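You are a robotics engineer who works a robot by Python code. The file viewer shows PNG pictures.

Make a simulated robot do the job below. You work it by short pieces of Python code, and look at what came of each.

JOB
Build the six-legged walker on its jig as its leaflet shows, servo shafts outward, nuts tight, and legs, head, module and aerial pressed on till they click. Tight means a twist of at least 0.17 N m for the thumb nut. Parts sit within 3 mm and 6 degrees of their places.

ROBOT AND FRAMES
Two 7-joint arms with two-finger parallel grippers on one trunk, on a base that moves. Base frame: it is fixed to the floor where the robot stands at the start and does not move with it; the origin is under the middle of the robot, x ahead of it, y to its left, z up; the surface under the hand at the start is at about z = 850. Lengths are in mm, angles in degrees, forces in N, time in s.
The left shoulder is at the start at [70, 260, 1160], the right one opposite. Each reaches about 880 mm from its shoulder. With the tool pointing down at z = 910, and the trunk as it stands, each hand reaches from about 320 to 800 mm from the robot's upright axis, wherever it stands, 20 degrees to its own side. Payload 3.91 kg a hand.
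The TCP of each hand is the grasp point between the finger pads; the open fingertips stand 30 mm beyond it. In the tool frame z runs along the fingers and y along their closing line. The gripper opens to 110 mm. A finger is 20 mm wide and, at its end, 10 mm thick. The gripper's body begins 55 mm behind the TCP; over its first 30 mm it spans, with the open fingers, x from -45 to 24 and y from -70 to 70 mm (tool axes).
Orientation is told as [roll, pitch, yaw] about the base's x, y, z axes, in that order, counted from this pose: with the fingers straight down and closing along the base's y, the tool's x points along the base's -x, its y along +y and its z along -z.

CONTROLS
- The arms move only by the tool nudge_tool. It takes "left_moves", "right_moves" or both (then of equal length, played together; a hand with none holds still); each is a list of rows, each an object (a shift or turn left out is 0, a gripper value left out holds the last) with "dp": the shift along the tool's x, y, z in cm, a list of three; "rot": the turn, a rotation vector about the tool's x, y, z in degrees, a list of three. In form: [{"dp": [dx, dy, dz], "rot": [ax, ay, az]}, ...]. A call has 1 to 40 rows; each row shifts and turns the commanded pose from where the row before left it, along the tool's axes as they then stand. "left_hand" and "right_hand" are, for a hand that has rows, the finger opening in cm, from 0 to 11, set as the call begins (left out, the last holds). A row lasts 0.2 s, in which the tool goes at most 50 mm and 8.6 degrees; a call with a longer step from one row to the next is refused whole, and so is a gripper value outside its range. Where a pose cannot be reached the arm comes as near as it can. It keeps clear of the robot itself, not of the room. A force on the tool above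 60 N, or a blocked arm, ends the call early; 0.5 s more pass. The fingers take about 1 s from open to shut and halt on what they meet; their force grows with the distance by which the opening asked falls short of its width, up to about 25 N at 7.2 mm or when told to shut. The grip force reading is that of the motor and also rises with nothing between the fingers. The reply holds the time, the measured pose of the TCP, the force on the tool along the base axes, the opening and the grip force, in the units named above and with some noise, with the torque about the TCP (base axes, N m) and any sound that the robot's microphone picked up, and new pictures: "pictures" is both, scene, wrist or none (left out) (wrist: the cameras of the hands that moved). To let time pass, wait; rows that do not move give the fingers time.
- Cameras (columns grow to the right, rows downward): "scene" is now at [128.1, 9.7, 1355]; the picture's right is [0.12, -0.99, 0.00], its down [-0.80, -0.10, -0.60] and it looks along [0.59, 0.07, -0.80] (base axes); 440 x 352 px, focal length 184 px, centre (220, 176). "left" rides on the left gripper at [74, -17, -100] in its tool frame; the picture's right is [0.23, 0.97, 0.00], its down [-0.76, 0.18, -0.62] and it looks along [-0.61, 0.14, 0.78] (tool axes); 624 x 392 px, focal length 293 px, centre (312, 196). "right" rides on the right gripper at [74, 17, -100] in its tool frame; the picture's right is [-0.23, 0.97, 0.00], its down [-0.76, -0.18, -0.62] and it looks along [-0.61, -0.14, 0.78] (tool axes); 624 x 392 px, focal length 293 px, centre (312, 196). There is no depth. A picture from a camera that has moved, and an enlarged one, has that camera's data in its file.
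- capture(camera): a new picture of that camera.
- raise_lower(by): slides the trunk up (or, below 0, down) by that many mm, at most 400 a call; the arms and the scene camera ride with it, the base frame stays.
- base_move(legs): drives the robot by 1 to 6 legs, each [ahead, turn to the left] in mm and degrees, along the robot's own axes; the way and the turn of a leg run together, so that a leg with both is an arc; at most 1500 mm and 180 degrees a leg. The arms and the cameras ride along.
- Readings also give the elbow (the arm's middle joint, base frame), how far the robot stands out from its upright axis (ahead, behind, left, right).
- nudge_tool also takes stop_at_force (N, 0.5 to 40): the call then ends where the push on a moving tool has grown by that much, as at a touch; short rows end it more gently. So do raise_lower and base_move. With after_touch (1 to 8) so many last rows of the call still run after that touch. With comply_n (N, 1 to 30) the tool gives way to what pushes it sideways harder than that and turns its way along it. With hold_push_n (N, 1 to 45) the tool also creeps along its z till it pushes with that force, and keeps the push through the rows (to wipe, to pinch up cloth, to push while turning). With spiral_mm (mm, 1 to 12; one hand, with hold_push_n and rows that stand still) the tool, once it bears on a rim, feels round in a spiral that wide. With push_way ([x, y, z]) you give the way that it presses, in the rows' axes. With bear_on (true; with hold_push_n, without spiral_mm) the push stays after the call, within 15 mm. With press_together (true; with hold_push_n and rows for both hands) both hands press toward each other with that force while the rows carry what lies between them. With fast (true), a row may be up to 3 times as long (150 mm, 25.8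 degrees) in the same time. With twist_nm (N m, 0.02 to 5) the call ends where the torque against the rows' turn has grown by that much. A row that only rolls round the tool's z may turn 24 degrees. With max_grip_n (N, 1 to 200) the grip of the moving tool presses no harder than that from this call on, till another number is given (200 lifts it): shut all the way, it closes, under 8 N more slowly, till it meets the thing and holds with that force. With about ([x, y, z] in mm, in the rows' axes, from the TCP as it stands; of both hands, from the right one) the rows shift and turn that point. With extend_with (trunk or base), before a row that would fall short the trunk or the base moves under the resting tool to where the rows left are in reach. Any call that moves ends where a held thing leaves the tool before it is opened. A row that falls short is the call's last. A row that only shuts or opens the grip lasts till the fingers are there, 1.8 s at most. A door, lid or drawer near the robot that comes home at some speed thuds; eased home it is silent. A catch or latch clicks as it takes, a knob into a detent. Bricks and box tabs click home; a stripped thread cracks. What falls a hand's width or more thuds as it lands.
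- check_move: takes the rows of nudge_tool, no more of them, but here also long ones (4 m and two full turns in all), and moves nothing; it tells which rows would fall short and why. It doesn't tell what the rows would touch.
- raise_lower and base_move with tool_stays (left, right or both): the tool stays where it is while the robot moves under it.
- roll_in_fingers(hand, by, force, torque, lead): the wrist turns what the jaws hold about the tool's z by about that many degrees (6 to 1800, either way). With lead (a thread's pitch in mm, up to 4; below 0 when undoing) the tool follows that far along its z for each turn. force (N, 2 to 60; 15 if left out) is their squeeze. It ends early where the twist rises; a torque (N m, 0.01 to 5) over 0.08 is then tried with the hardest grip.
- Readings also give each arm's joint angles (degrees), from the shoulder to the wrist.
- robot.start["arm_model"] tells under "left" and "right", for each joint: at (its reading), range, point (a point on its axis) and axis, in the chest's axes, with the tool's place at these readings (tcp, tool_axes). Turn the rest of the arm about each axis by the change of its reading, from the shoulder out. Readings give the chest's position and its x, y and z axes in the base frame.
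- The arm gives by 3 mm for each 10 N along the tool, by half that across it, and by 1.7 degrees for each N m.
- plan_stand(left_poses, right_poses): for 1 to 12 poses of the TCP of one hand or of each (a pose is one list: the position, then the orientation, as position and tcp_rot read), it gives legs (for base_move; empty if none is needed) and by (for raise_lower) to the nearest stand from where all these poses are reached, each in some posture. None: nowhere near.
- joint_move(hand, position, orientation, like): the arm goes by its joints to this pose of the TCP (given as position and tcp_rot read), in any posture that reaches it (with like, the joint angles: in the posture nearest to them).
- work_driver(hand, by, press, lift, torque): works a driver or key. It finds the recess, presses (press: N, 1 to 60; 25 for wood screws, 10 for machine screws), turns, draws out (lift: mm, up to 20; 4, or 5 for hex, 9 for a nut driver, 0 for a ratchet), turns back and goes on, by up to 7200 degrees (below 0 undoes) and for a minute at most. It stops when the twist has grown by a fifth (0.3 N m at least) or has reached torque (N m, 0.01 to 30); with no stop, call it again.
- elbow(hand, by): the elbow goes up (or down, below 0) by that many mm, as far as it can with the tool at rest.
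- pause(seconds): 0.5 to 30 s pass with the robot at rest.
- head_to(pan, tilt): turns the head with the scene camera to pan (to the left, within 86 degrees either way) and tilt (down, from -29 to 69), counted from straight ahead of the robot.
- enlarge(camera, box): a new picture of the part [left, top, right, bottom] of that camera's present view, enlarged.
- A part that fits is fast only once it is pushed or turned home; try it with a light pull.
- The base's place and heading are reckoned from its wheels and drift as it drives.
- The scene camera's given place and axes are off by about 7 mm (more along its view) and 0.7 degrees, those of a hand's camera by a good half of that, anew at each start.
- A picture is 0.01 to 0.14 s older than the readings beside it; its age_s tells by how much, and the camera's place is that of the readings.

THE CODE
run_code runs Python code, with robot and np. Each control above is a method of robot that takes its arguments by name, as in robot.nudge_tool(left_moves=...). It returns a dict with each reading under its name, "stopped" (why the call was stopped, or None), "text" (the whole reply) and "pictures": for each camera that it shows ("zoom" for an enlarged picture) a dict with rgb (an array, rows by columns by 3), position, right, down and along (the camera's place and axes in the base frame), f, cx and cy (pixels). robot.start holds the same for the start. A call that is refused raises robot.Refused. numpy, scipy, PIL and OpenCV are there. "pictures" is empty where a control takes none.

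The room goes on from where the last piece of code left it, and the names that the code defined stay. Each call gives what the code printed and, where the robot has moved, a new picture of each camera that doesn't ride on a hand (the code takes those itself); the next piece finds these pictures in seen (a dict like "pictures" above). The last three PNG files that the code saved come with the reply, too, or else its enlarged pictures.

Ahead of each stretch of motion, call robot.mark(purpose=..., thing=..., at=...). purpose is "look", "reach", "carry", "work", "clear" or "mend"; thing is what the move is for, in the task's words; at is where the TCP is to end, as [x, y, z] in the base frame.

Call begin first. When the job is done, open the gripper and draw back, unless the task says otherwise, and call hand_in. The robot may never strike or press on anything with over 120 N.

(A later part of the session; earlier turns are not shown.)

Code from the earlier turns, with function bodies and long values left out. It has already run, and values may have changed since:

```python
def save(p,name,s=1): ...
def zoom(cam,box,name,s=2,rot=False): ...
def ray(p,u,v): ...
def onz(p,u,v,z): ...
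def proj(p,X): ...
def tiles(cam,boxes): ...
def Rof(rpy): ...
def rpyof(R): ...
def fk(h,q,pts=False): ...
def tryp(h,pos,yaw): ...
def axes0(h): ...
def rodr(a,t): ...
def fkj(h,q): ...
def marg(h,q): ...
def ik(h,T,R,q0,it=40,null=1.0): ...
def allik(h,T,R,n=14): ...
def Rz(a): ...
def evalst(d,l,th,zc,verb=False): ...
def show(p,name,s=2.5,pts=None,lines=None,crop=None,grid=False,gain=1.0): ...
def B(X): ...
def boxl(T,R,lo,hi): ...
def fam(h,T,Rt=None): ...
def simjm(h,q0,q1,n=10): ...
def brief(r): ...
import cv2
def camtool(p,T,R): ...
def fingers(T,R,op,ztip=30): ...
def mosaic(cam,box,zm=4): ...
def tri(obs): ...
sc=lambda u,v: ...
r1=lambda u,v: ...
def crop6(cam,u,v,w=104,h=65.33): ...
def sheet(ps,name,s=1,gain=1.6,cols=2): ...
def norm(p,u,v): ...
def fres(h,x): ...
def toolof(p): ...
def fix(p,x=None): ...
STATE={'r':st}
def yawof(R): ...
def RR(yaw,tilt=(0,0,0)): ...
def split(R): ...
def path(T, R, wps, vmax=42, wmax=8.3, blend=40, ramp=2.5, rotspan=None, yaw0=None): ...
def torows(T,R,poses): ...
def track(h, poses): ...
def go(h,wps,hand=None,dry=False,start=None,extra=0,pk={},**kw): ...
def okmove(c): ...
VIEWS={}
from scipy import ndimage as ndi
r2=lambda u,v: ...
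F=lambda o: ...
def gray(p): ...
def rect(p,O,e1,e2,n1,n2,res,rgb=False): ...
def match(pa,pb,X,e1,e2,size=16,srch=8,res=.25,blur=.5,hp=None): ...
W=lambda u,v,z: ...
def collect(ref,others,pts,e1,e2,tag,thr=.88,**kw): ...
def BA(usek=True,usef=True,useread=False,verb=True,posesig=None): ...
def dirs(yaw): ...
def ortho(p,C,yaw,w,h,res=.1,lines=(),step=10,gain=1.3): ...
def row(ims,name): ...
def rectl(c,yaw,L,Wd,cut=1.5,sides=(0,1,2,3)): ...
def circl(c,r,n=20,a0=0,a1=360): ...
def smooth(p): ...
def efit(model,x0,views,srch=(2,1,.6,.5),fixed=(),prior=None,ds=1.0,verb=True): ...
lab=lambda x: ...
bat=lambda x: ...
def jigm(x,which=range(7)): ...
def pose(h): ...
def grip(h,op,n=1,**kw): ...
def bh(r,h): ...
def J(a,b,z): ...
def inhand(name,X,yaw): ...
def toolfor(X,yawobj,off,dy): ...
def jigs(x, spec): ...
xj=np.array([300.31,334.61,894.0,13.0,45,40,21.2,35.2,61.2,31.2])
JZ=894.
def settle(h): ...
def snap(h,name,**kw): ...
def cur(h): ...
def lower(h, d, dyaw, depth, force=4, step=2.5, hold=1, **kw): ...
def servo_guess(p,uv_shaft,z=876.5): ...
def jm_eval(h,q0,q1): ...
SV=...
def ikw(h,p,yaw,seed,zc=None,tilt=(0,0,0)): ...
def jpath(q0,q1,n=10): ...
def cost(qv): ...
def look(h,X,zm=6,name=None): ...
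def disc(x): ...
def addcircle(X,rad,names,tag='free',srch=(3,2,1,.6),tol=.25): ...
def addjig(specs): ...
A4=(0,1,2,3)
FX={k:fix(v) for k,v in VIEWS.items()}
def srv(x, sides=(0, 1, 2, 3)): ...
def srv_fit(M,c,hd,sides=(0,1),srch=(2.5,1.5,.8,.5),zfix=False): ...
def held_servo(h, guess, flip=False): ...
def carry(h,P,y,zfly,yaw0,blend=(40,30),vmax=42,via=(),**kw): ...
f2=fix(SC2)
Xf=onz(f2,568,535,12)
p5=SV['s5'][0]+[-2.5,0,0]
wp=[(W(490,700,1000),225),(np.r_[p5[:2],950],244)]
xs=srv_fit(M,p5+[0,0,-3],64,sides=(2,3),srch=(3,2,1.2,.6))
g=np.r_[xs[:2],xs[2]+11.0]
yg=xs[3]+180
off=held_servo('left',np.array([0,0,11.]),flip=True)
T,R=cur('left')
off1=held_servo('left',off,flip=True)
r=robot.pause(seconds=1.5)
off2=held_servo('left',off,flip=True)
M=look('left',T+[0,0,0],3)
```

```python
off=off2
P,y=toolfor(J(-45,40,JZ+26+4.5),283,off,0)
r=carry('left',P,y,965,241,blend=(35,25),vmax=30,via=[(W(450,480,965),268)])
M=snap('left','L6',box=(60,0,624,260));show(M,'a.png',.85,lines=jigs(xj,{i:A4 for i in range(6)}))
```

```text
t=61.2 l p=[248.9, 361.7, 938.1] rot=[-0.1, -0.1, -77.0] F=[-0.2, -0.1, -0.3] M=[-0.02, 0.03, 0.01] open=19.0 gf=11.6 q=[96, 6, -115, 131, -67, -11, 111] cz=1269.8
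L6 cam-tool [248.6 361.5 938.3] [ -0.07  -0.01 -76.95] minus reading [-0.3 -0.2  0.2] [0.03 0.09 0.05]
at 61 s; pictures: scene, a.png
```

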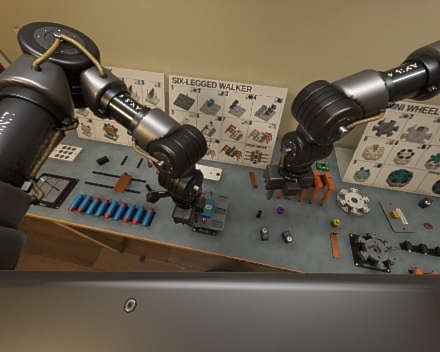

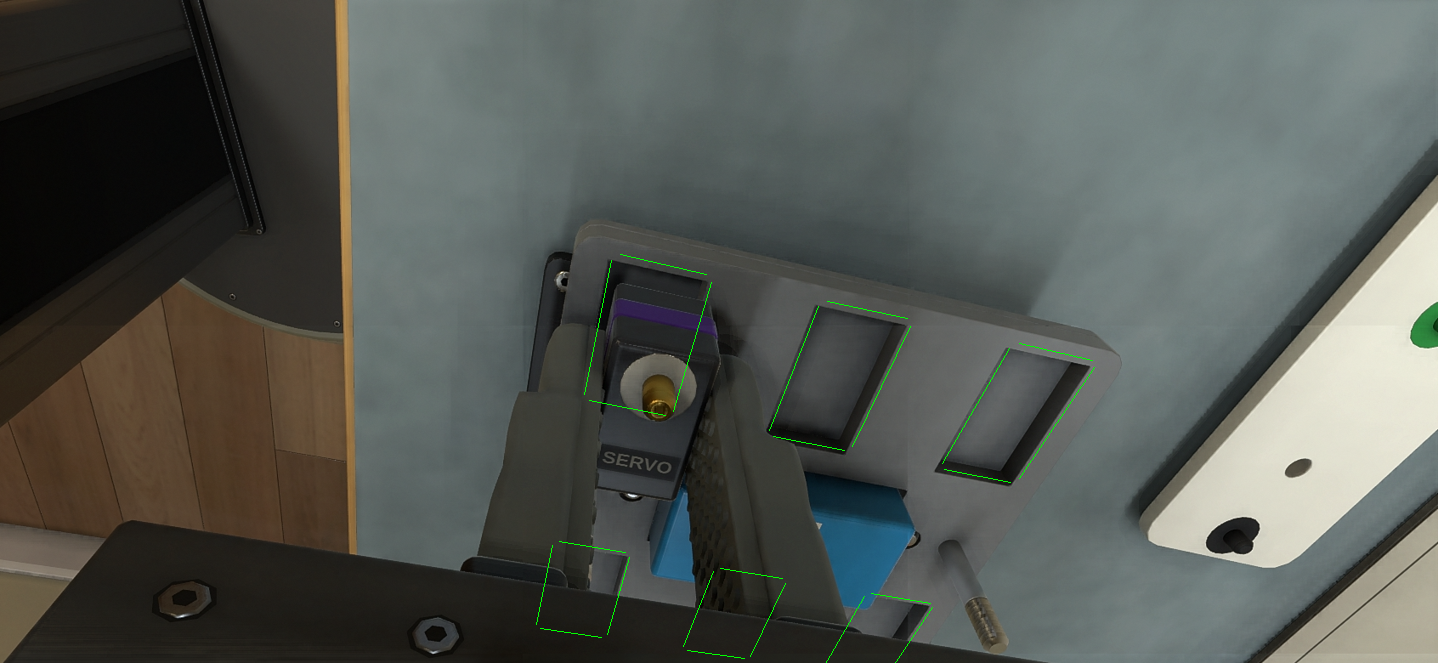

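```python
def outl(x,sides): return rectl(x[:3],x[3],x[10],x[11],7,sides)
x6=efit(lambda x:jigs(x,{0:A4,1:A4,2:(1,)}),xj,[FX['L6']],srch=(1.5,.8,.5,.4),fixed=(4,5,6,7,8,9))
xo=efit(lambda x:outl(x,(0,1)),[*x6,125,123],[FX['L6']],srch=(1.5,.8,.5,.4),fixed=range(10))
xx=efit(lambda x:jigs(x,{3:A4,4:A4,5:A4}),xj,[FX['R8']],srch=(1.5,.8,.5,.4),fixed=(4,5,6,7,8,9))
xo2=efit(lambda x:outl(x,(0,2,3)),[*xx,125,123],[FX['R8']],srch=(1.5,.8,.5,.4),fixed=range(10))
o=held_servo('left',off,flip=True);print(o)
def Jx(x,a,b,z=None):
    e1,e2=dirs(x[3]);X=np.array(x[:3])+a*e1+b*e2
    if z is not None: X[2]+=z
    return X
T,R=toolof(VIEWS['L6']);d=Jx(x6,-45,40)-(T+R@o);print('offset',d,'dyaw',(x6[3]+270-yawof(R)+180)%360-180,'gap',(T+R@o)[2]-26-x6[2])
show(FX['L6'],'a.png',1.5,lines=jigs(x6,{0:A4,1:A4,2:(1,)})+outl(xo,(0,1)),crop=(550,200,1400,700),gain=1.3)
```

```text
fit [300.1  333.02 893.55  13.02  45.    40.    21.2   35.2   61.2   31.2 ] n,med [(212, 0.02)]
fit [300.1  333.02 893.55  13.02  45.    40.    21.2   35.2   61.2   31.2  125.81 123.88] n,med [(197, 0.06)]
fit [299.68 335.23 893.84  13.12  45.    40.    21.2   35.2   61.2   31.2 ] n,med [(300, 0.06)]
fit [299.68 335.23 893.84  13.12  45.    40.    21.2   35.2   61.2   31.2  125.79 123.98] n,med [(264, 0.03)]
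fit [246.87 370.01 925.17   6.96] n,med [(48, 0.03)]
[-0.31  0.2  13.12]
offset [ -1.66   0.61 -31.62] dyaw -0.027761190401179192 gap 5.622462502653889
at 61 s; pictures: h.png, a.png
```

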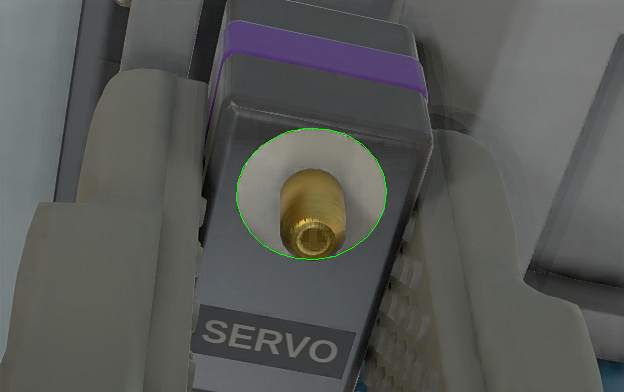

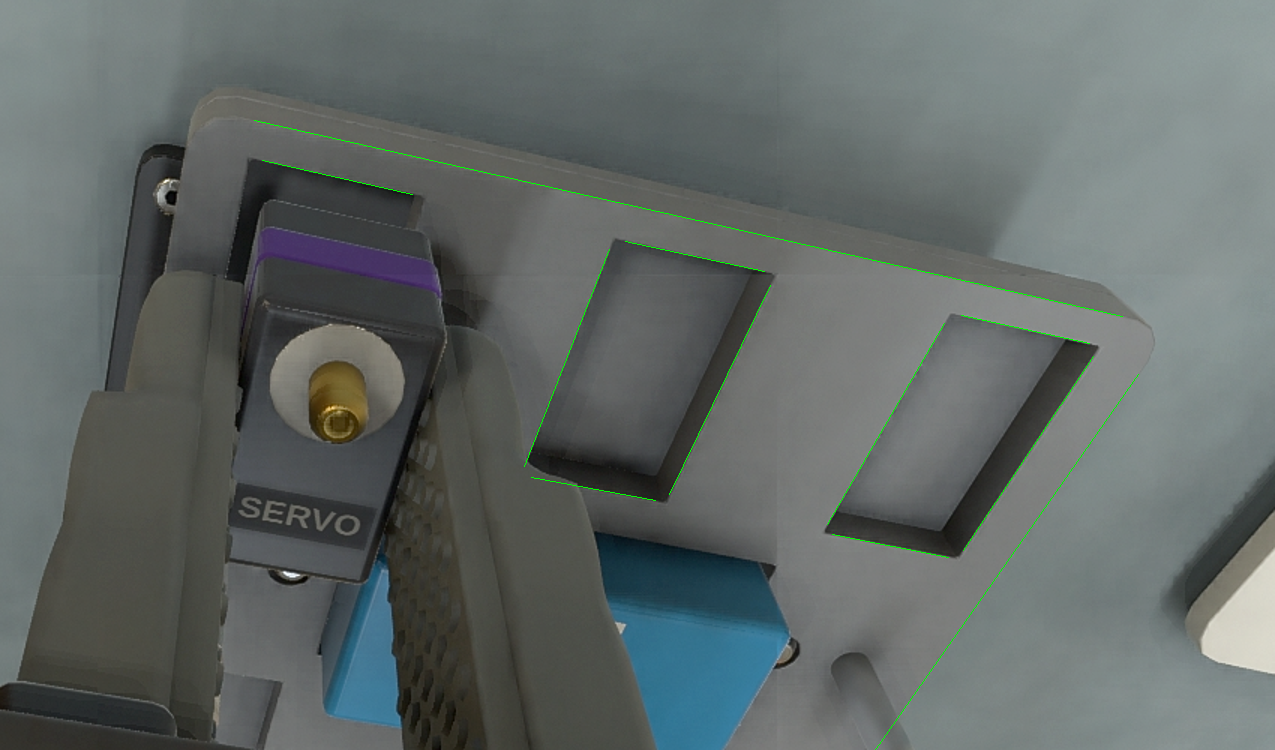

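```python
xj=np.r_[xj[:10],125.8,123.9]
o=(o+off)/2;d=Jx(x6,-45,40)-(T+R@o)
r=lower('left',d,0,14,hold=2,force=4,step=2.5)
def jig_now(h,spec,sides=(),name='tmp',box=(100,0,560,240),x0=None):
    M=snap(h,name,box=box);m=lambda x:jigs(x,spec)+outl(x,sides)
    x=efit(m,xj if x0 is None else x0,[M],srch=(2,1.5,.8,.5,.4),fixed=range(4,12));show(M,'a.png',1,lines=m(x),gain=1.3);return x,toolof(VIEWS[name])
x7,(T,R)=jig_now('left',{0:A4,1:(0,1,3)},(0,1))
print('offset',Jx(x7,-45,40)-(T+R@o),'gap',(T+R@o)[2]-26-x7[2])
```

```text
t=62.9 l p=[248.5, 361.9, 934.9] rot=[-0.1, -0.1, -77.0] F=[0.2, 0.5, 0.5] M=[0.01, -0.02, 0.0] open=19.0 gf=11.7 q=[96, 6, -115, 131, -68, -12, 111] cz=1269.7 stopped in row 6 (left hand): the force on the tool changed by as much as was asked; the commanded pose now lies on the row's line, as far along as the tool got
tmp cam-tool [247.5 361.4 933.5] [ -0.     0.03 -77.04] minus reading [-1.  -0.5 -1.4] [ 0.1   0.13 -0.04]
fit [300.63 333.33 893.74  12.88  45.    40.    21.2   35.2   61.2   31.2  125.8  123.9 ] n,med [(342, 0.03)]
offset [  0.19   0.94 -26.92] gap 0.9155422404945739
at 63 s; pictures: scene, a.png
```

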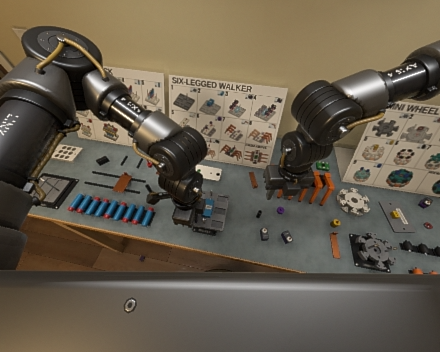

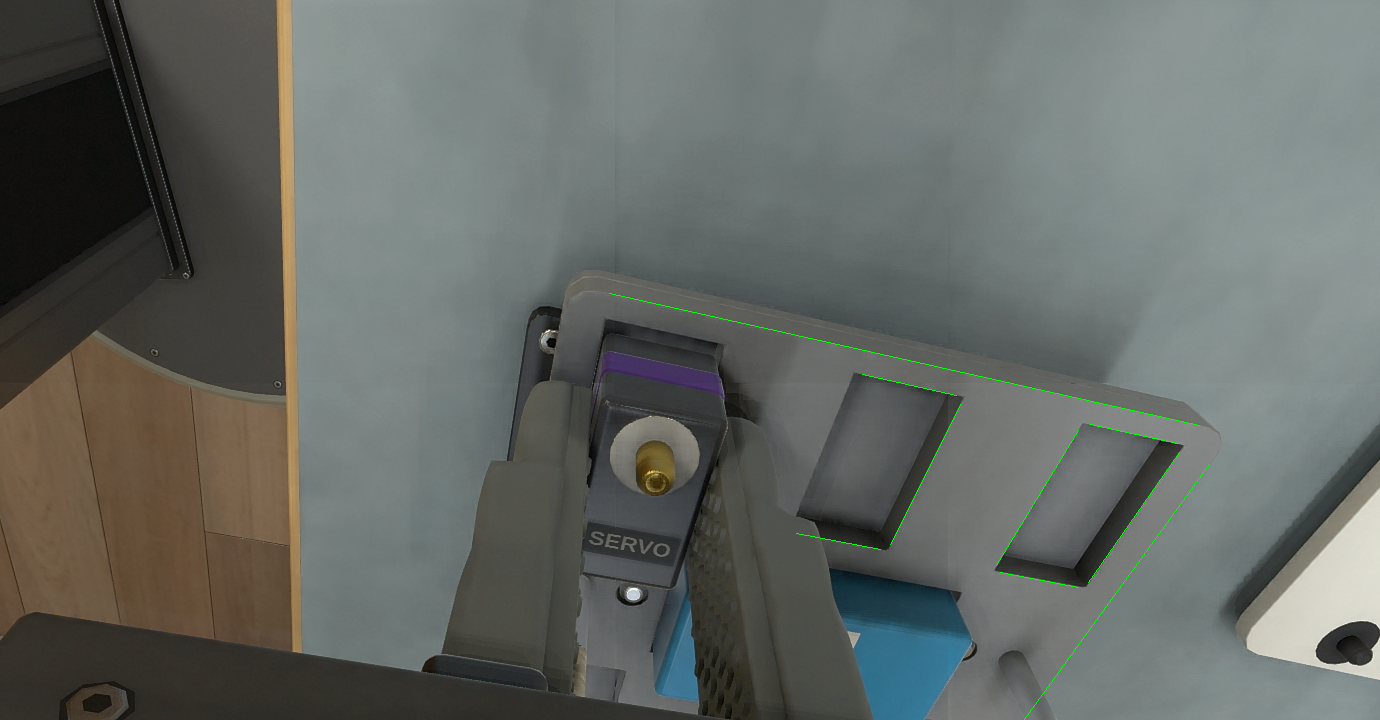

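```python
r=lower('left',Jx(x7,-45,40)-(T+R@o),0,9,hold=2,force=4,step=2)
x7,(T,R)=jig_now('left',{0:A4,1:(0,1,3)},(0,1))
print('offset',Jx(x7,-45,40)-(T+R@o),'gap',(T+R@o)[2]-26-x7[2])
```

```text
t=65.1 l p=[246.9, 363.9, 925.7] rot=[-0.1, -0.1, -77.0] F=[0.5, 0.0, 1.4] M=[-0.03, 0.0, 0.01] open=19.3 gf=14.9 q=[95, 6, -116, 131, -68, -12, 110] cz=1269.7 stopped in row 7 (left hand): the force on the tool changed by as much as was asked; the commanded pose now lies on the row's line, as far along as the tool got
tmp cam-tool [247.8 364.4 926.7] [ -0.02   0.05 -76.93] minus reading [0.9 0.5 1. ] [0.08 0.15 0.07]
fit [301.35 334.92 893.81  12.99  45.    40.    21.2   35.2   61.2   31.2  125.8  123.9 ] n,med [(333, 0.03)]
offset [  0.47  -0.55 -20.12] gap -5.881141372391539
at 65 s; pictures: scene, a.png
```

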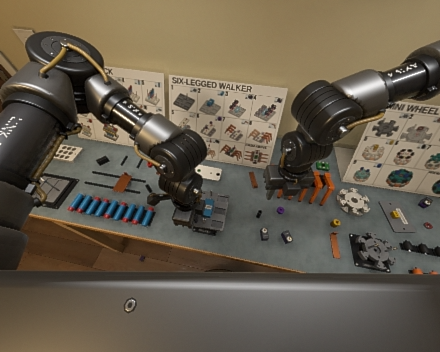

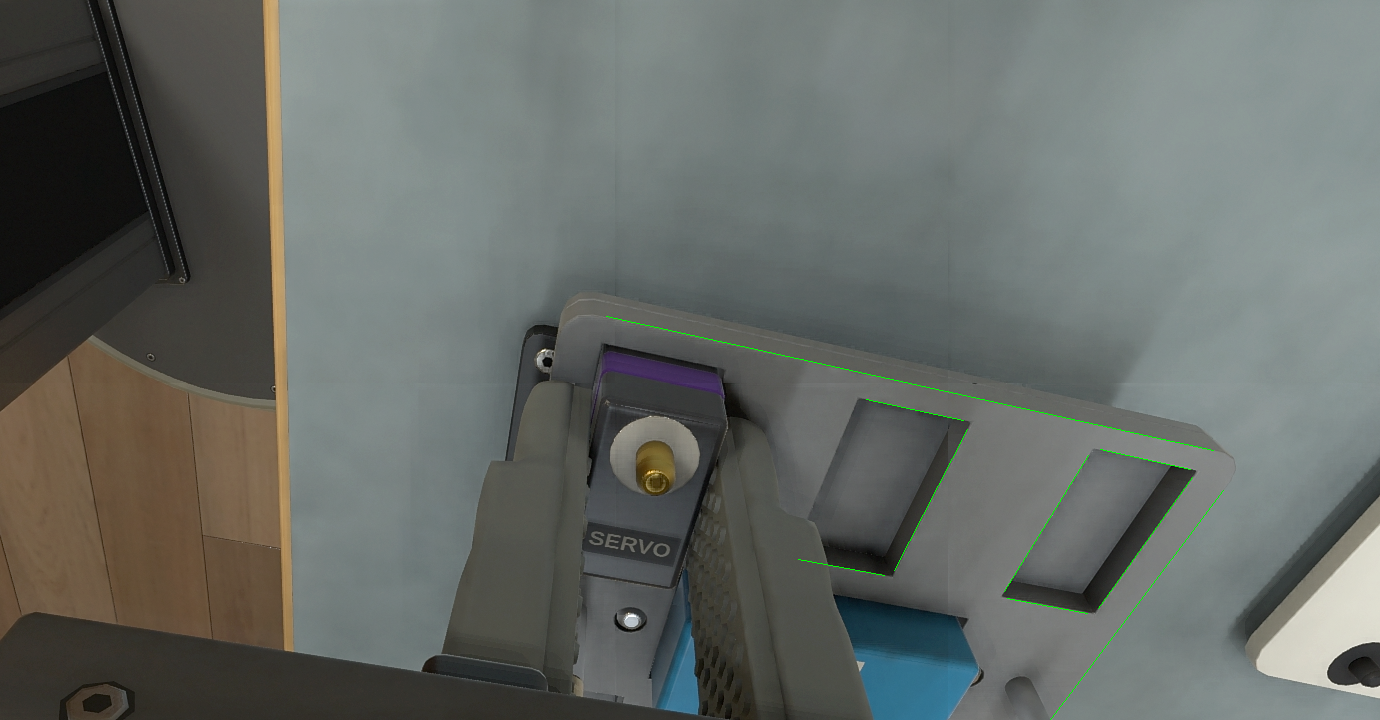

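```python
robot.mark(purpose='clear',thing='servo in the near left pocket',at=list(W(400,590,990)))
r=grip('left',31);bh(r,'left')
T,R=cur('left')
r=go('left',[(np.r_[T[:2],980],283),(W(400,590,990),270)],pk=dict(yaw0=283,blend=30));bh(r,'left')
p1=np.array([308,137.9,874.])
robot.mark(purpose='reach',thing='servo right of the jig',at=[308,138,886])
r=robot.raise_lower(by=70,tool_stays='right');STATE['r']=r;brief(r)
wp=[(np.r_[p1[:2],948],206)]
go('right',wp,dry=True,pk=dict(yaw0=206))
r=go('right',wp,hand=34,pk=dict(yaw0=206,vmax=35));bh(r,'right')
M=look('right',p1,5,'R9z');xs=srv_fit(M,p1,26,sides=(2,1),srch=(3,2,1.2,.6))
row([ortho(M,xs[:3],xs[3],60,40,.075,srv(xs),step=5)],'a.png')
M=snap('right','R9',box=(0,0,624,260),zm=2);show(M,'b.png',1)
```

```text
t=65.9 l p=[247.1, 364.0, 925.7] rot=[-0.1, -0.1, -77.0] F=[-0.5, -0.5, 0.8] M=[-0.03, 0.03, -0.01] open=31.1 gf=0.0 q=[95, 6, -116, 131, -68, -12, 110] cz=1269.8
t=68.6 l p=[262.6, 661.1, 990.6] rot=[0.1, -0.3, -89.9] F=[-0.2, 0.0, -0.1] M=[-0.02, 0.02, 0.02] open=31.1 gf=0.1 q=[107, 50, -120, 114, -70, 4, 38] cz=1270.6
t=70.3 stop=None
 l p=[262.1, 659.9, 1059.9] rot=[0.1, -0.2, -89.9] F=[-0.1, 0.9, -0.4] M=[0.0, -0.03, -0.03] open=31.1 gf=0.1 q=[109, 49, -122, 114, -69, 4, 38]
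 r p=[391.6, 149.1, 997.1] rot=[0.0, 0.2, -153.6] F=[-1.1, 0.0, -0.2] M=[-0.01, -0.01, 0.0] open=40.1 gf=0.0 q=[95, 22, -115, 129, -69, -11, 12]
 chest=[-21.0, 145.1, 1336.0]
5 rows; ik err 0.0 end [  90.    8. -126.  136.  -63.  -25.   29.] minmarg [ 74.  31.  21.   8.  18.  90. 143.]
every row is in reach
t=71.8 r p=[307.7, 135.7, 948.4] rot=[0.1, 0.3, -154.2] F=[0.1, 0.2, -0.2] M=[0.0, 0.02, -0.01] open=34.1 gf=0.1 q=[85, 11, -120, 136, -72, -25, 30] cz=1336.0
fit [308.67 137.5  876.8   27.71  34.    20.     9.     6.96   1.  ] n,med [(76, 0.04)]
R9 cam-tool [308.  136.1 949.2] [   0.1     0.21 -154.25] minus reading [0.3 0.4 0.8] [ 0.   -0.09 -0.05]
at 72 s; pictures: scene, a.png, b.png
```

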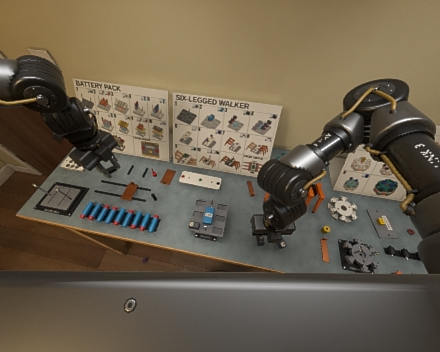

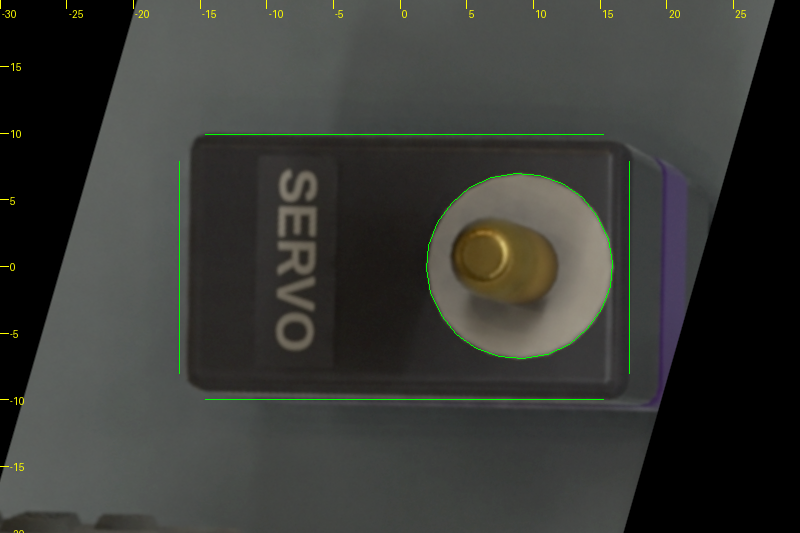

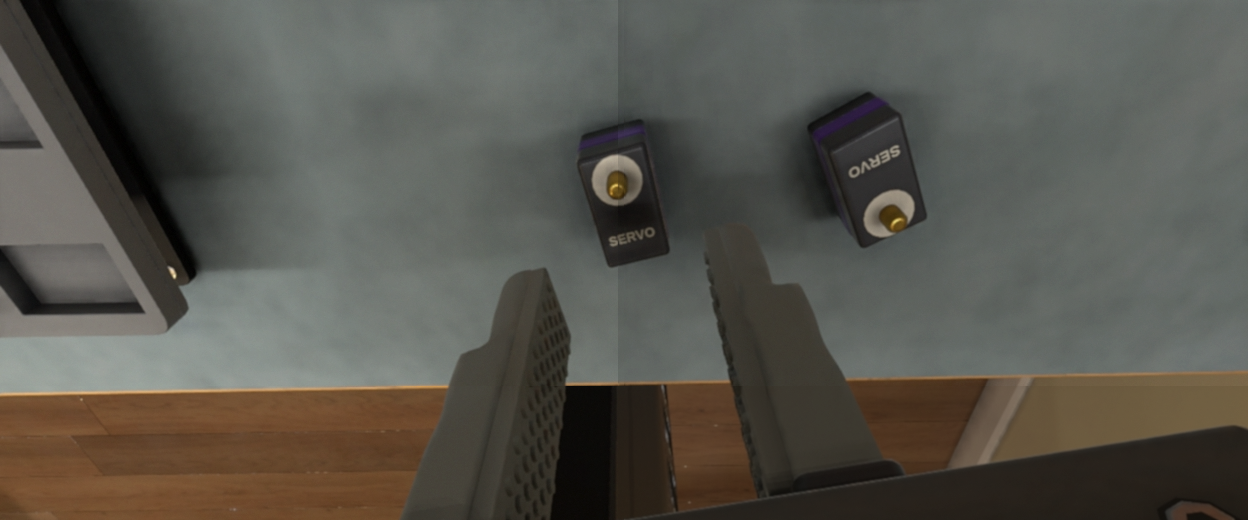

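```python
def smooth(p):
    if 'sm2' not in p: p['sm2']=cv2.GaussianBlur(np.asarray(p['rgb']).astype(np.float32),(0,0),1.0)*1.3
    return p['sm2']
for k,c,hd,sd in(('L2z',[334.6,528.7,873.4],222,(0,1)),('L5z',[317.8,895.6,873.5],61.4,(2,3)),('R9z',[308.7,137.5,876.8],27.7,(2,1))):
    xs=srv_fit(FX[k],c,hd,sides=sd)
    xr=efit(lambda x:srv(x,sd),xs,[FX[k]],srch=(.6,.4),fixed=(4,5,6,7,8))
xs=srv_fit(FX['R9z'],[308,137.5,874.8],27.7,sides=(2,1),zfix=True)
def pick_servo(h,xs,flip,zup=11.0):
    T,R=cur(h);y0=yawof(R);yg=xs[3]+(180 if flip else 0);y0+=360*round((yg-y0)/360)
    g=np.r_[xs[:2],xs[2]+zup]
    r=go(h,[(g+[0,0,35],yg),(g,yg)],pk=dict(vmax=20,ramp=2.5,yaw0=y0));bh(r,h)
    r=grip(h,0,max_grip_n=14);bh(r,h)
    o=held_servo(h,np.array([0,0,zup]),flip=flip);print('in hand',o);return o
off=pick_servo('right',xs,True,10.5)
```

```text
fit [334.57 528.66 873.21 222.14  34.    20.     9.     6.96   1.  ] n,med [(94, 0.05)]
fit [334.23 528.14 871.62 221.9   34.    20.     9.     6.96   1.  ] n,med [(92, 0.04)]
fit [317.78 895.55 873.36  61.43  34.    20.     9.     6.96   1.  ] n,med [(94, 0.05)]
fit [317.61 894.67 871.03  62.1   34.    20.     9.     6.96   1.  ] n,med [(94, 0.06)]
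fit [308.49 137.48 876.29  27.6   34.    20.     9.     6.96   1.  ] n,med [(81, 0.04)]
fit [307.44 137.33 873.08  26.68  34.    20.     9.     6.96   1.  ] n,med [(94, 0.04)]
fit [308.02 137.43 874.8   27.23  34.    20.     9.     6.96   1.  ] n,med [(94, 0.1)]
t=73.4 r p=[306.1, 139.1, 885.0] rot=[0.2, -0.2, -152.4] F=[0.2, 0.0, -0.3] M=[-0.01, -0.01, -0.02] open=34.1 gf=0.1 q=[76, 12, -123, 126, -68, -32, 17] cz=1341.1
t=75.0 r p=[306.0, 138.7, 885.4] rot=[0.2, -0.2, -152.4] F=[0.1, -0.1, -0.4] M=[0.03, -0.02, -0.03] open=19.3 gf=14.7 q=[76, 12, -123, 126, -68, -32, 17] cz=1341.1
fit [314.69 143.28 875.     6.96] n,med [(48, 0.03)]
in hand [ 0.69 -0.14  8.3 ]
at 75 s; pictures: scene, h.png
```

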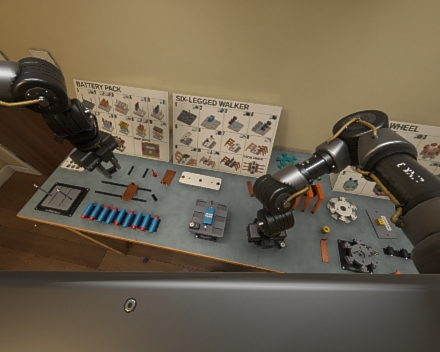

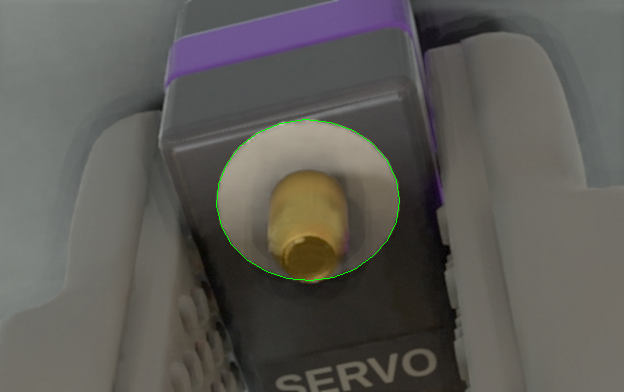

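```python
off=np.array([0.1,-0.12,9.4])
xj[:3]=[300.3,334.6,894.0]
def seat(h,ab,o,yawt,spec,sides,H=26,depth=6,tries=3,box=(100,0,560,240),mind=3.5):
    for i in range(tries+1):
        x,(T,R)=jig_now(h,spec,sides,box=box);X=T+R@o;d=Jx(x,*ab)-X;gap=X[2]-H-x[2];dy=(x[3]-13+yawt-yawof(R)+180)%360-180
        print('offset',d[:2],'dyaw %.2f gap %.2f'%(dy,gap))
        if gap<-mind: return True
        if i==tries or np.linalg.norm(d[:2])>6: return False
        r=lower(h,d,dy if abs(dy)>.25 else 0,gap+depth+2,hold=2,force=4,step=2.5)
        if 'left the tool' in r['text']: return False
P,y=toolfor(J(0,40,JZ+26+4),283,off,0)
robot.mark(purpose='carry',thing='servo to the middle left pocket',at=list(P-[0,0,10]))
T,R=cur('right')
wp=[(np.r_[T[:2],975]+[5,20,0],210),(J(0,-45,985),262),(np.r_[P[:2],980],283),(P,283)]
go('right',wp,dry=True,pk=dict(yaw0=207,vmax=30,blend=[35,50,25]))
r=go('right',wp,pk=dict(yaw0=207,vmax=30,blend=[35,50,25]));bh(r,'right')
assert r['stopped'] is None
x,(T,R)=jig_now('right',{0:A4,1:(1,)},(0,1,2));print(Jx(x,0,40)-(T+R@off),held_servo('right',off,True))
```

```text
16 rows; ik err 0.0 end [  86.  -17. -117.   90.  -64.   -4.  -62.] minmarg [ 74.   5.  22.  11.  18.  84. 110.]
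every row is in reach
t=78.6 r p=[291.5, 374.3, 934.3] rot=[-0.1, 0.5, -76.9] F=[0.7, 0.3, 0.0] M=[-0.01, -0.06, -0.01] open=19.3 gf=15.0 q=[86, -17, -117, 91, -64, -4, -62] cz=1342.9
tmp cam-tool [293.7 372.7 934.7] [ -0.06   0.42 -76.98] minus reading [ 2.2 -1.6  0.4] [ 0.04 -0.08 -0.08]
fit [301.59 335.23 894.69  12.91  45.    40.    21.2   35.2   61.2   31.2  125.8  123.9 ] n,med [(324, 0.06)]
fit [291.37 381.85 925.89   6.96] n,med [(48, 0.02)]
[ -0.92   1.43 -30.59] [ 0.42 -0.23  8.86]
at 79 s; pictures: scene, a.png, h.png
```

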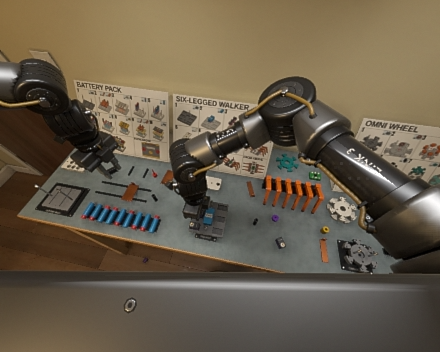

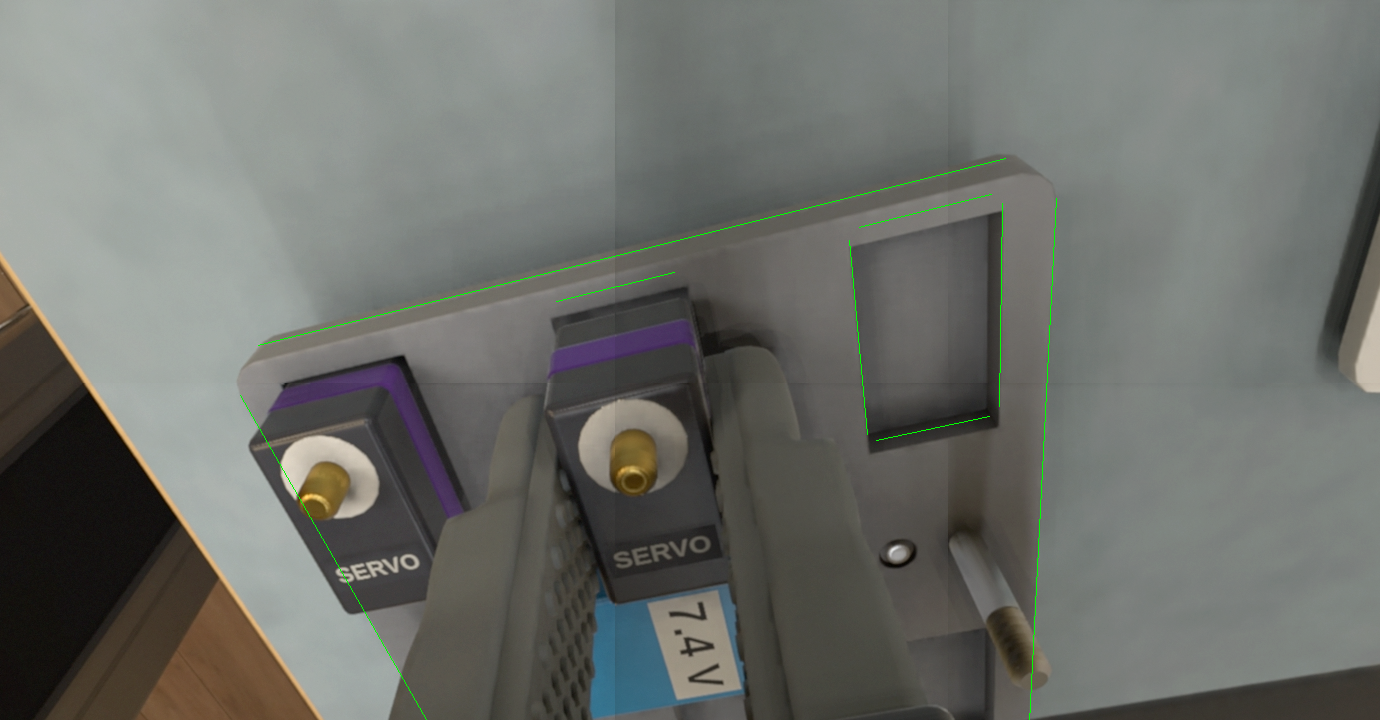

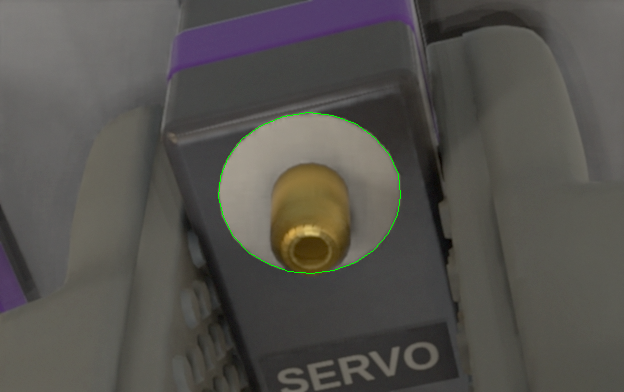

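```python
def coarse(model,x0,p,rad=4,step=.4,dzs=(-2,-1,0,1,2),cap=5):
    im=cv2.GaussianBlur(smooth(p),(0,0),1.0);gx=cv2.Sobel(im,cv2.CV_32F,1,0)/8;gy=cv2.Sobel(im,cv2.CV_32F,0,1)/8
    S=np.array(model(np.array(x0,float)));n=np.maximum(1,(np.linalg.norm(S[:,1]-S[:,0],axis=1)/1.5).round().astype(int))
    si=np.repeat(np.arange(len(S)),n);t=np.concatenate([(np.arange(m)+.5)/m for m in n]);Xs=S[si,0]+(S[si,1]-S[si,0])*t[:,None]
    tg=proj(p,S[si,1])-proj(p,S[si,0]);tg/=np.linalg.norm(tg,axis=1)[:,None];nr=np.c_[-tg[:,1],tg[:,0]].astype(np.float32)
    g=np.arange(-rad,rad+.01,step);D=np.array([(a,b,c) for a in g for b in g for c in dzs])
    uv=(proj(p,(Xs[None]+D[:,None]).reshape(-1,3)).reshape(len(D),-1,2)-.5).astype(np.float32)
    a=cv2.remap(gx,uv[...,0],uv[...,1],cv2.INTER_LINEAR)*nr[None,:,0,None]+cv2.remap(gy,uv[...,0],uv[...,1],cv2.INTER_LINEAR)*nr[None,:,1,None]
    sc_=np.tanh(np.linalg.norm(a,axis=2)/cap*2).mean(1);x=np.array(x0,float);x[:3]+=D[sc_.argmax()];return x
def jig_now(h,spec,sides=(),name='tmp',box=(100,0,560,240),x0=None,extra=None):
    M=snap(h,name,box=box);m=lambda x:jigs(x,spec)+outl(x,sides)+(extra(x) if extra else [])
    x=coarse(m,xj if x0 is None else x0,M)
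    x=efit(m,x,[M],srch=(.7,.5,.4),fixed=range(4,12));show(M,'a.png',1,lines=m(x),gain=1.3);return x,toolof(VIEWS[name])
x,(T,R)=jig_now('right',{0:A4,1:(1,),2:(1,)},(0,1));off=np.array([.2,-.2,9.3]);print(Jx(x,0,40)-(T+R@off))
```

```text
tmp cam-tool [293.7 372.7 934.7] [ -0.06   0.42 -76.98] minus reading [ 2.2 -1.6  0.4] [ 0.04 -0.08 -0.08]
fit [302.05 332.94 894.84  12.86  45.    40.    21.2   35.2   61.2   31.2  125.8  123.9 ] n,med [(347, 0.04)]
[ -0.32  -0.94 -30.54]
at 79 s; pictures: a.png
```

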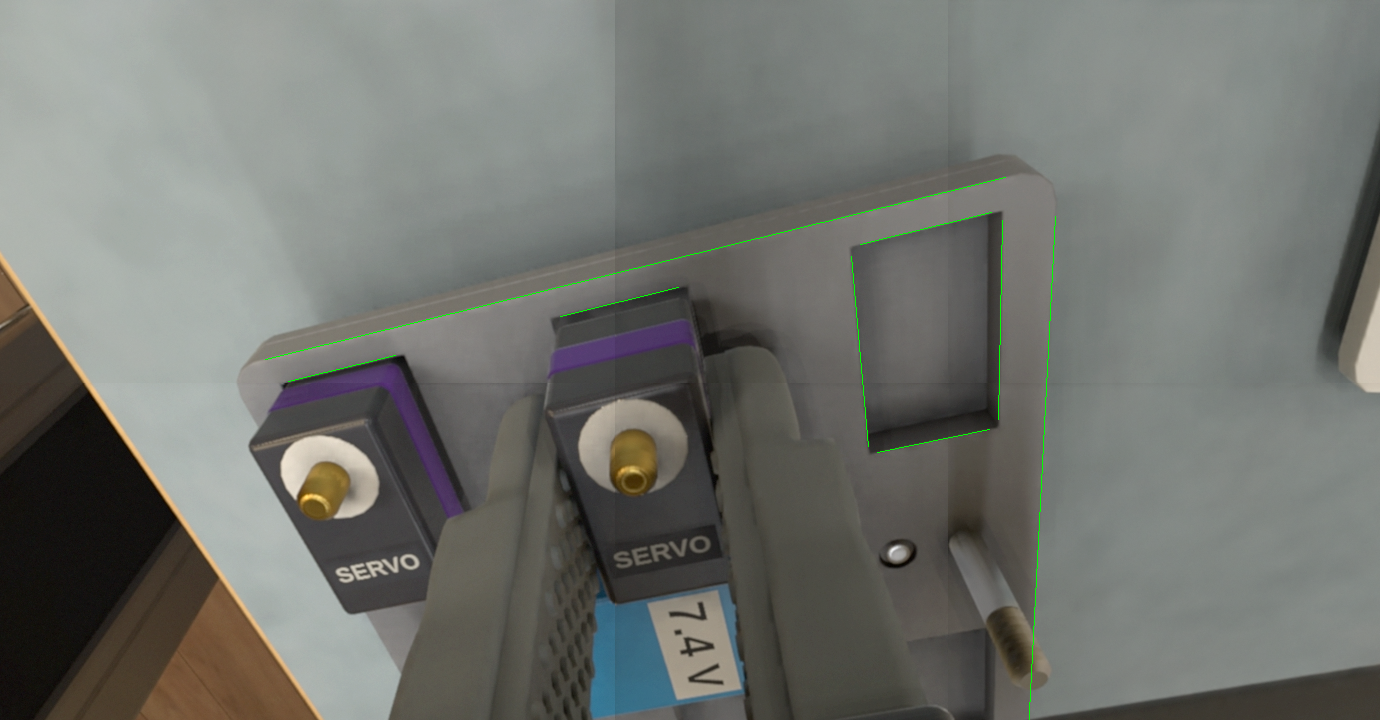

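```python
print(seat('right',(0,40),off,283,{0:A4,1:(1,),2:(1,)},(0,1)))
```

```text
tmp cam-tool [293.7 372.7 934.7] [ -0.06   0.42 -76.98] minus reading [ 2.2 -1.6  0.4] [ 0.04 -0.08 -0.08]
fit [302.05 332.94 894.84  12.86  45.    40.    21.2   35.2   61.2   31.2  125.8  123.9 ] n,med [(346, 0.04)]
offset [-0.32 -0.94] dyaw -0.15 gap 4.54
t=80.4 r p=[290.8, 370.4, 930.1] rot=[-0.1, 0.4, -77.0] F=[0.0, -0.8, 0.3] M=[0.01, 0.0, 0.02] open=19.3 gf=14.8 q=[84, -16, -115, 90, -66, -6, -63] cz=1342.4 stopped in row 6 (right hand): the force on the tool changed by as much as was asked; the commanded pose now lies on the row's line, as far along as the tool got
tmp cam-tool [293.  371.9 929.4] [ -0.03   0.38 -77.04] minus reading [ 2.2  1.5 -0.7] [ 0.07 -0.02 -0.04]
fit [302.4  333.59 893.69  12.86  45.    40.    21.2   35.2   61.2   31.2  125.8  123.9 ] n,med [(344, 0.04)]
offset [0.72 0.47] dyaw -0.10 gap 0.43
t=82.1 r p=[290.7, 370.8, 927.1] rot=[-0.1, 0.4, -77.0] F=[0.2, 0.4, 0.1] M=[-0.03, -0.01, -0.01] open=19.3 gf=14.8 q=[84, -16, -115, 90, -66, -6, -63] cz=1342.4 stopped in row 6 (right hand): the force on the tool changed by as much as was asked; the commanded pose now lies on the row's line, as far along as the tool got
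tmp cam-tool [291.7 371.9 927.5] [ -0.14   0.39 -77.04] minus reading [1.  1.1 0.4] [-0.04 -0.01 -0.04]
fit [300.85 333.38 895.23  13.1   45.    40.    21.2   35.2   61.2   31.2  125.8  123.9 ] n,med [(341, 0.05)]
offset [0.32 0.26] dyaw 0.14 gap -2.98
t=83.5 r p=[293.0, 370.8, 928.0] rot=[-0.1, 0.4, -77.0] F=[-0.3, -0.3, 0.3] M=[0.0, 0.02, -0.01] open=19.3 gf=15.1 q=[84, -16, -115, 90, -66, -6, -64] cz=1342.2 stopped in row 5 (right hand): the force on the tool changed by as much as was asked; the commanded pose now lies on the row's line, as far along as the tool got
tmp cam-tool [294.2 372.4 926.9] [ -0.11   0.43 -77.03] minus reading [ 1.2  1.6 -1.1] [-0.01  0.03 -0.03]
fit [302.4  333.87 894.5   12.99  45.    40.    21.2   35.2   61.2   31.2  125.8  123.9 ] n,med [(342, 0.05)]
offset [-0.5   0.27] dyaw 0.02 gap -2.92
False
at 84 s; pictures: scene, a.png
```

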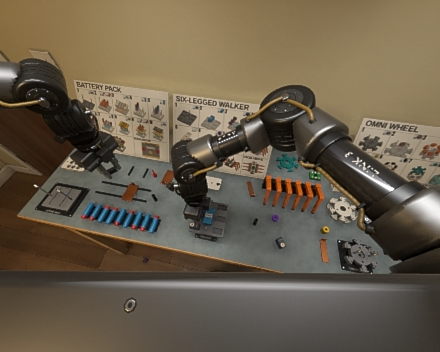

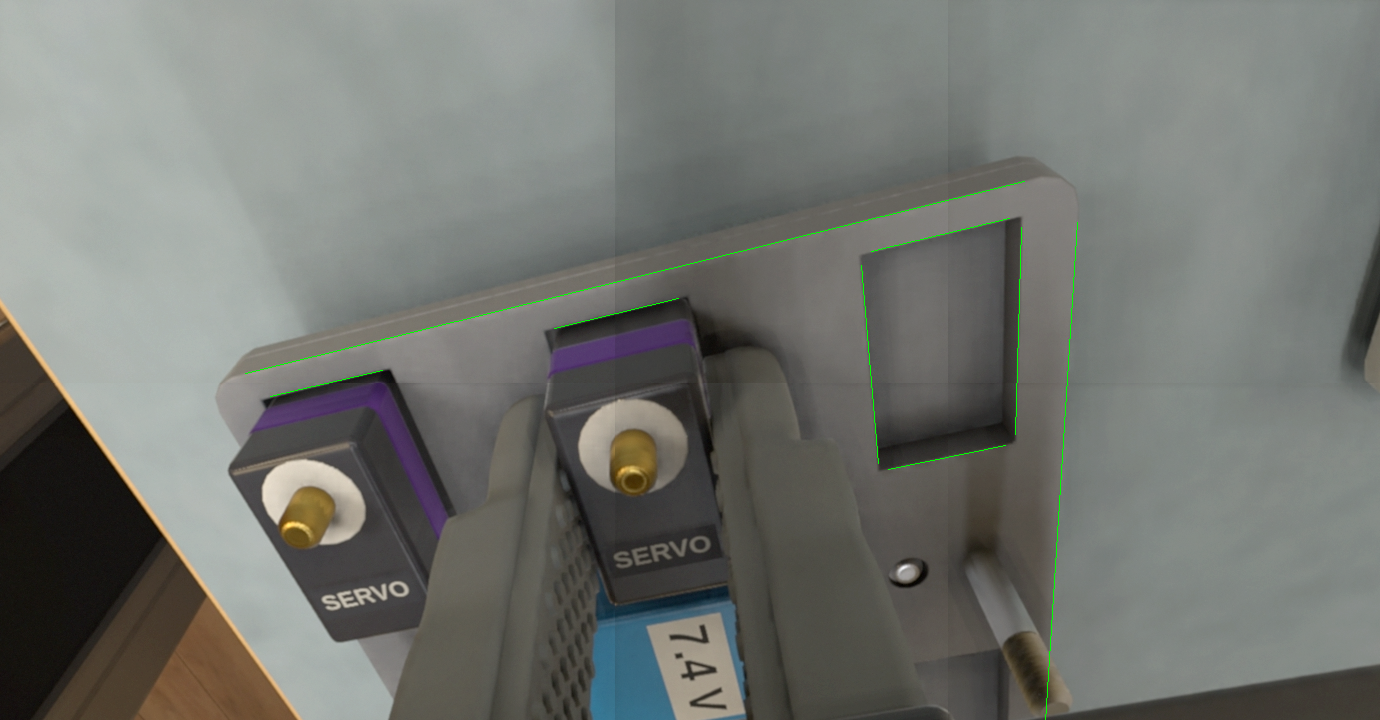

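```python
robot.mark(purpose='clear',thing='servo in the middle left pocket',at=list(J(0,40,985)))
r=grip('right',31);bh(r,'right')
x,(T,R)=jig_now('right',{0:A4,1:(1,),2:(1,)},(0,1))
def disc_at(M,x,a,b,z=20.3,rad=7.0):
    X=Jx(x,a,b,z);xd=efit(disc,[*X,rad],[M],srch=(2,1.2,.6,.4),fixed=(2,),verb=False);d=xd[:3]-X
    return (d@dirs(x[3])[0]).round(2),(d@dirs(x[3])[1]).round(2),xd[3].round(2)
print(disc_at(FX['tmp'],x,0,49),disc_at(FX['tmp'],x,-45,49))
```

```text
t=84.1 r p=[293.1, 371.0, 928.0] rot=[0.0, 0.4, -77.0] F=[-0.2, 0.2, 1.1] M=[-0.01, -0.01, 0.01] open=31.0 gf=0.2 q=[84, -16, -115, 90, -66, -6, -64] cz=1342.3
tmp cam-tool [294.3 372.6 926.8] [ -0.06   0.42 -77.04] minus reading [ 1.2  1.6 -1.2] [-0.06  0.02 -0.04]
fit [302.33 333.89 894.59  12.98  45.    40.    21.2   35.2   61.2   31.2  125.8  123.9 ] n,med [(335, 0.05)]
(np.float64(0.13), np.float64(0.43), np.float64(6.96)) (np.float64(0.32), np.float64(0.2), np.float64(6.97))
at 84 s; pictures: scene, a.png
```

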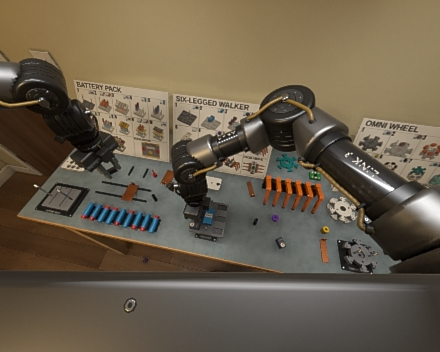

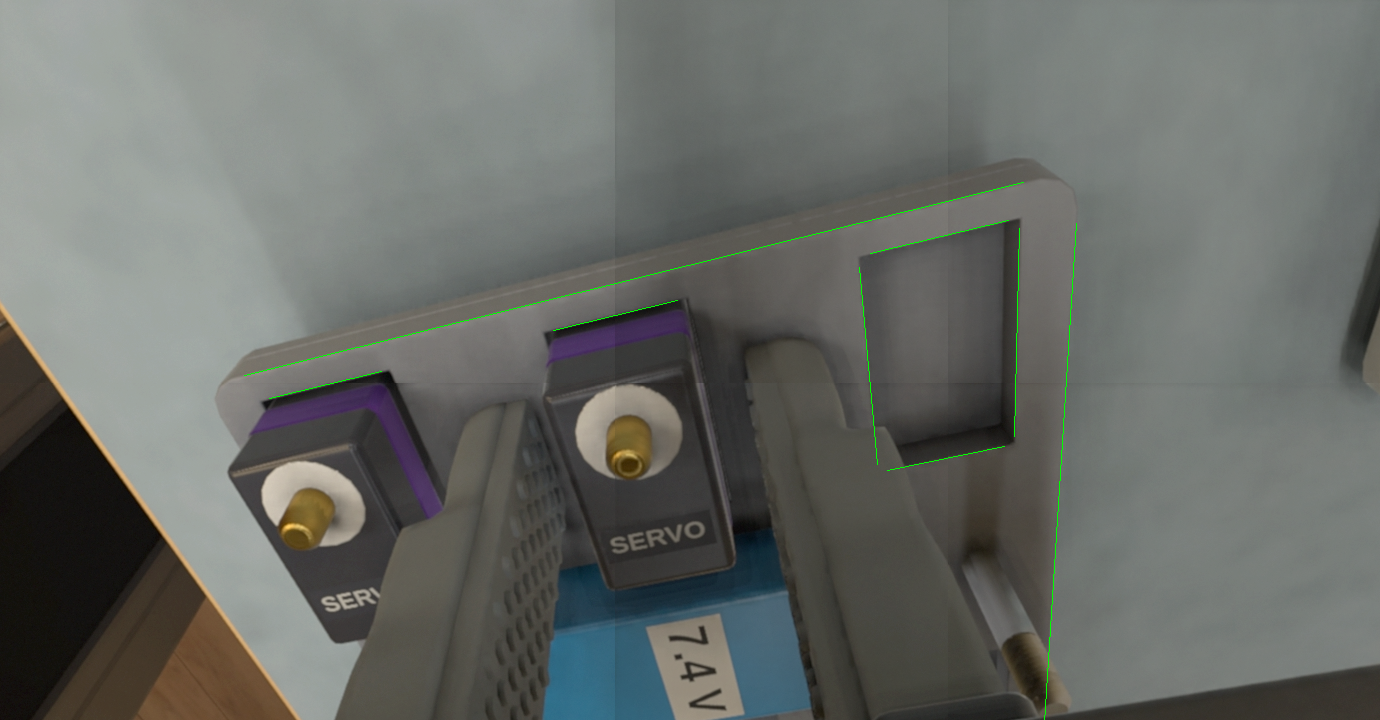

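```python
x2=srv_fit(FX['R9'],[329.8,70,874.8],228,sides=(0,3),srch=(3,2,1.2,.6),zfix=True)
robot.mark(purpose='reach',thing='second servo right of the jig',at=[x2[0],x2[1],888])
T,R=cur('right')
wp=[(np.r_[T[:2],980],283),(J(-5,-100,985),255),(np.r_[x2[:2],942],x2[3])]
pk=dict(yaw0=283,blend=[30,60])
go('right',wp,dry=True,pk=pk)
r=go('right',wp,hand=34,pk=pk);bh(r,'right')
M=look('right',x2[:3],5,'R10z');xs=srv_fit(M,x2[:3],x2[3],sides=(0,3),srch=(3,2,1.2,.6),zfix=True)
row([ortho(M,xs[:3],xs[3],60,40,.075,srv(xs),step=5)],'a.png');print(M['tool'][0])
```

```text
fit [328.75  69.52 874.8  227.55  34.    20.     9.     6.96   1.  ] n,med [(71, 0.13)]
11 rows; ik err 0.0 end [  87.   22. -129.  140.  -63.  -32.   -3.] minmarg [ 76.   7.  18.   4.  17.  83. 109.]
every row is in reach
t=86.7 r p=[325.4, 68.4, 943.6] rot=[0.0, -0.2, -132.4] F=[1.2, 0.1, -0.4] M=[0.02, -0.03, 0.0] open=34.4 gf=0.0 q=[84, 23, -124, 140, -69, -31, -1] cz=1341.7
fit [330.16  69.06 874.8  225.16  34.    20.     9.     6.96   1.  ] n,med [(72, 0.04)]
[327.33  69.03 943.06]
at 87 s; pictures: scene, a.png
```

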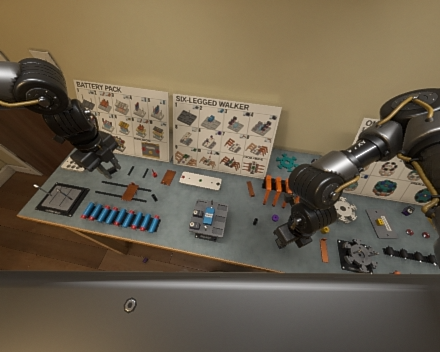

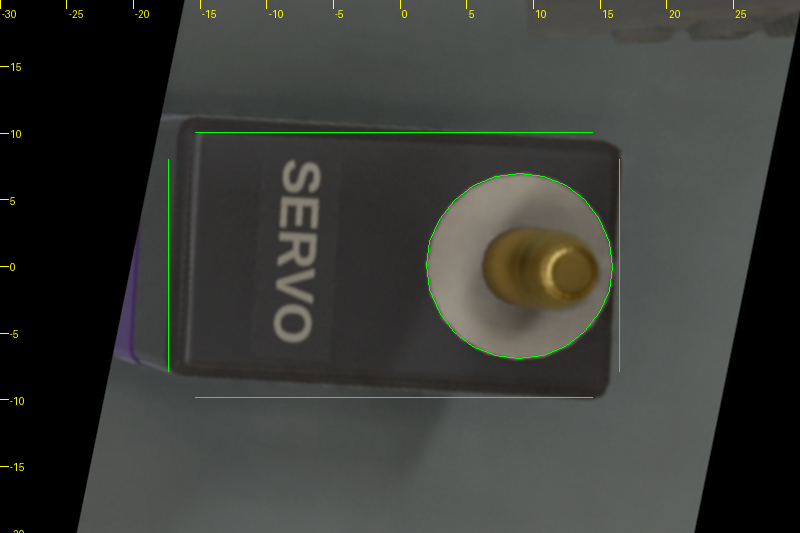

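```python
def srv_fit2(M,c,hd):
    xd=efit(disc,[*(np.array(c)+9*dirs(hd)[0]),6.96],[M],srch=(3,2,1.2,.6,.4),fixed=(2,3),verb=False)
    best=None
    for a in np.arange(-8,8.1,.5):
        im,ok=rect(M,xd[:3]-9*dirs(hd+a)[0]-[0,0,.5],*dirs(hd+a),280,260,.1);pr=np.abs(np.diff(ndi.gaussian_filter1d(im.mean(1),1.)));s=pr[15:50].max()+pr[-50:-15].max()
        if best is None or s>best[0]:best=(s,hd+a)
    hd=best[1];x=np.array([*(xd[:3]-9*dirs(hd)[0]),hd,34,20,9,6.96,1]);print('servo',x[:4])
    row([ortho(M,x[:3],x[3],60,40,.075,srv(x),step=5)],'a.png');return x
xs=srv_fit2(M,x2[:3],225)
off=pick_servo('right',xs,False,13.5)
```

```text
servo [330.49  68.7  874.8  222.  ]
t=88.3 r p=[330.9, 69.6, 886.7] rot=[0.3, -0.1, -137.8] F=[-0.3, 0.8, -0.6] M=[-0.03, 0.0, 0.0] open=34.4 gf=0.1 q=[76, 26, -125, 131, -65, -36, -8] cz=1341.7
t=89.8 r p=[331.8, 69.6, 888.1] rot=[0.3, -0.1, -137.8] F=[0.7, 0.5, 0.6] M=[0.02, 0.01, 0.01] open=19.2 gf=14.7 q=[76, 26, -125, 131, -65, -36, -7] cz=1341.7
fit [323.73  62.64 874.82   6.96] n,med [(45, 0.02)]
in hand [-2.1  -0.08 12.73]
at 90 s; pictures: scene, a.png, h.png
```

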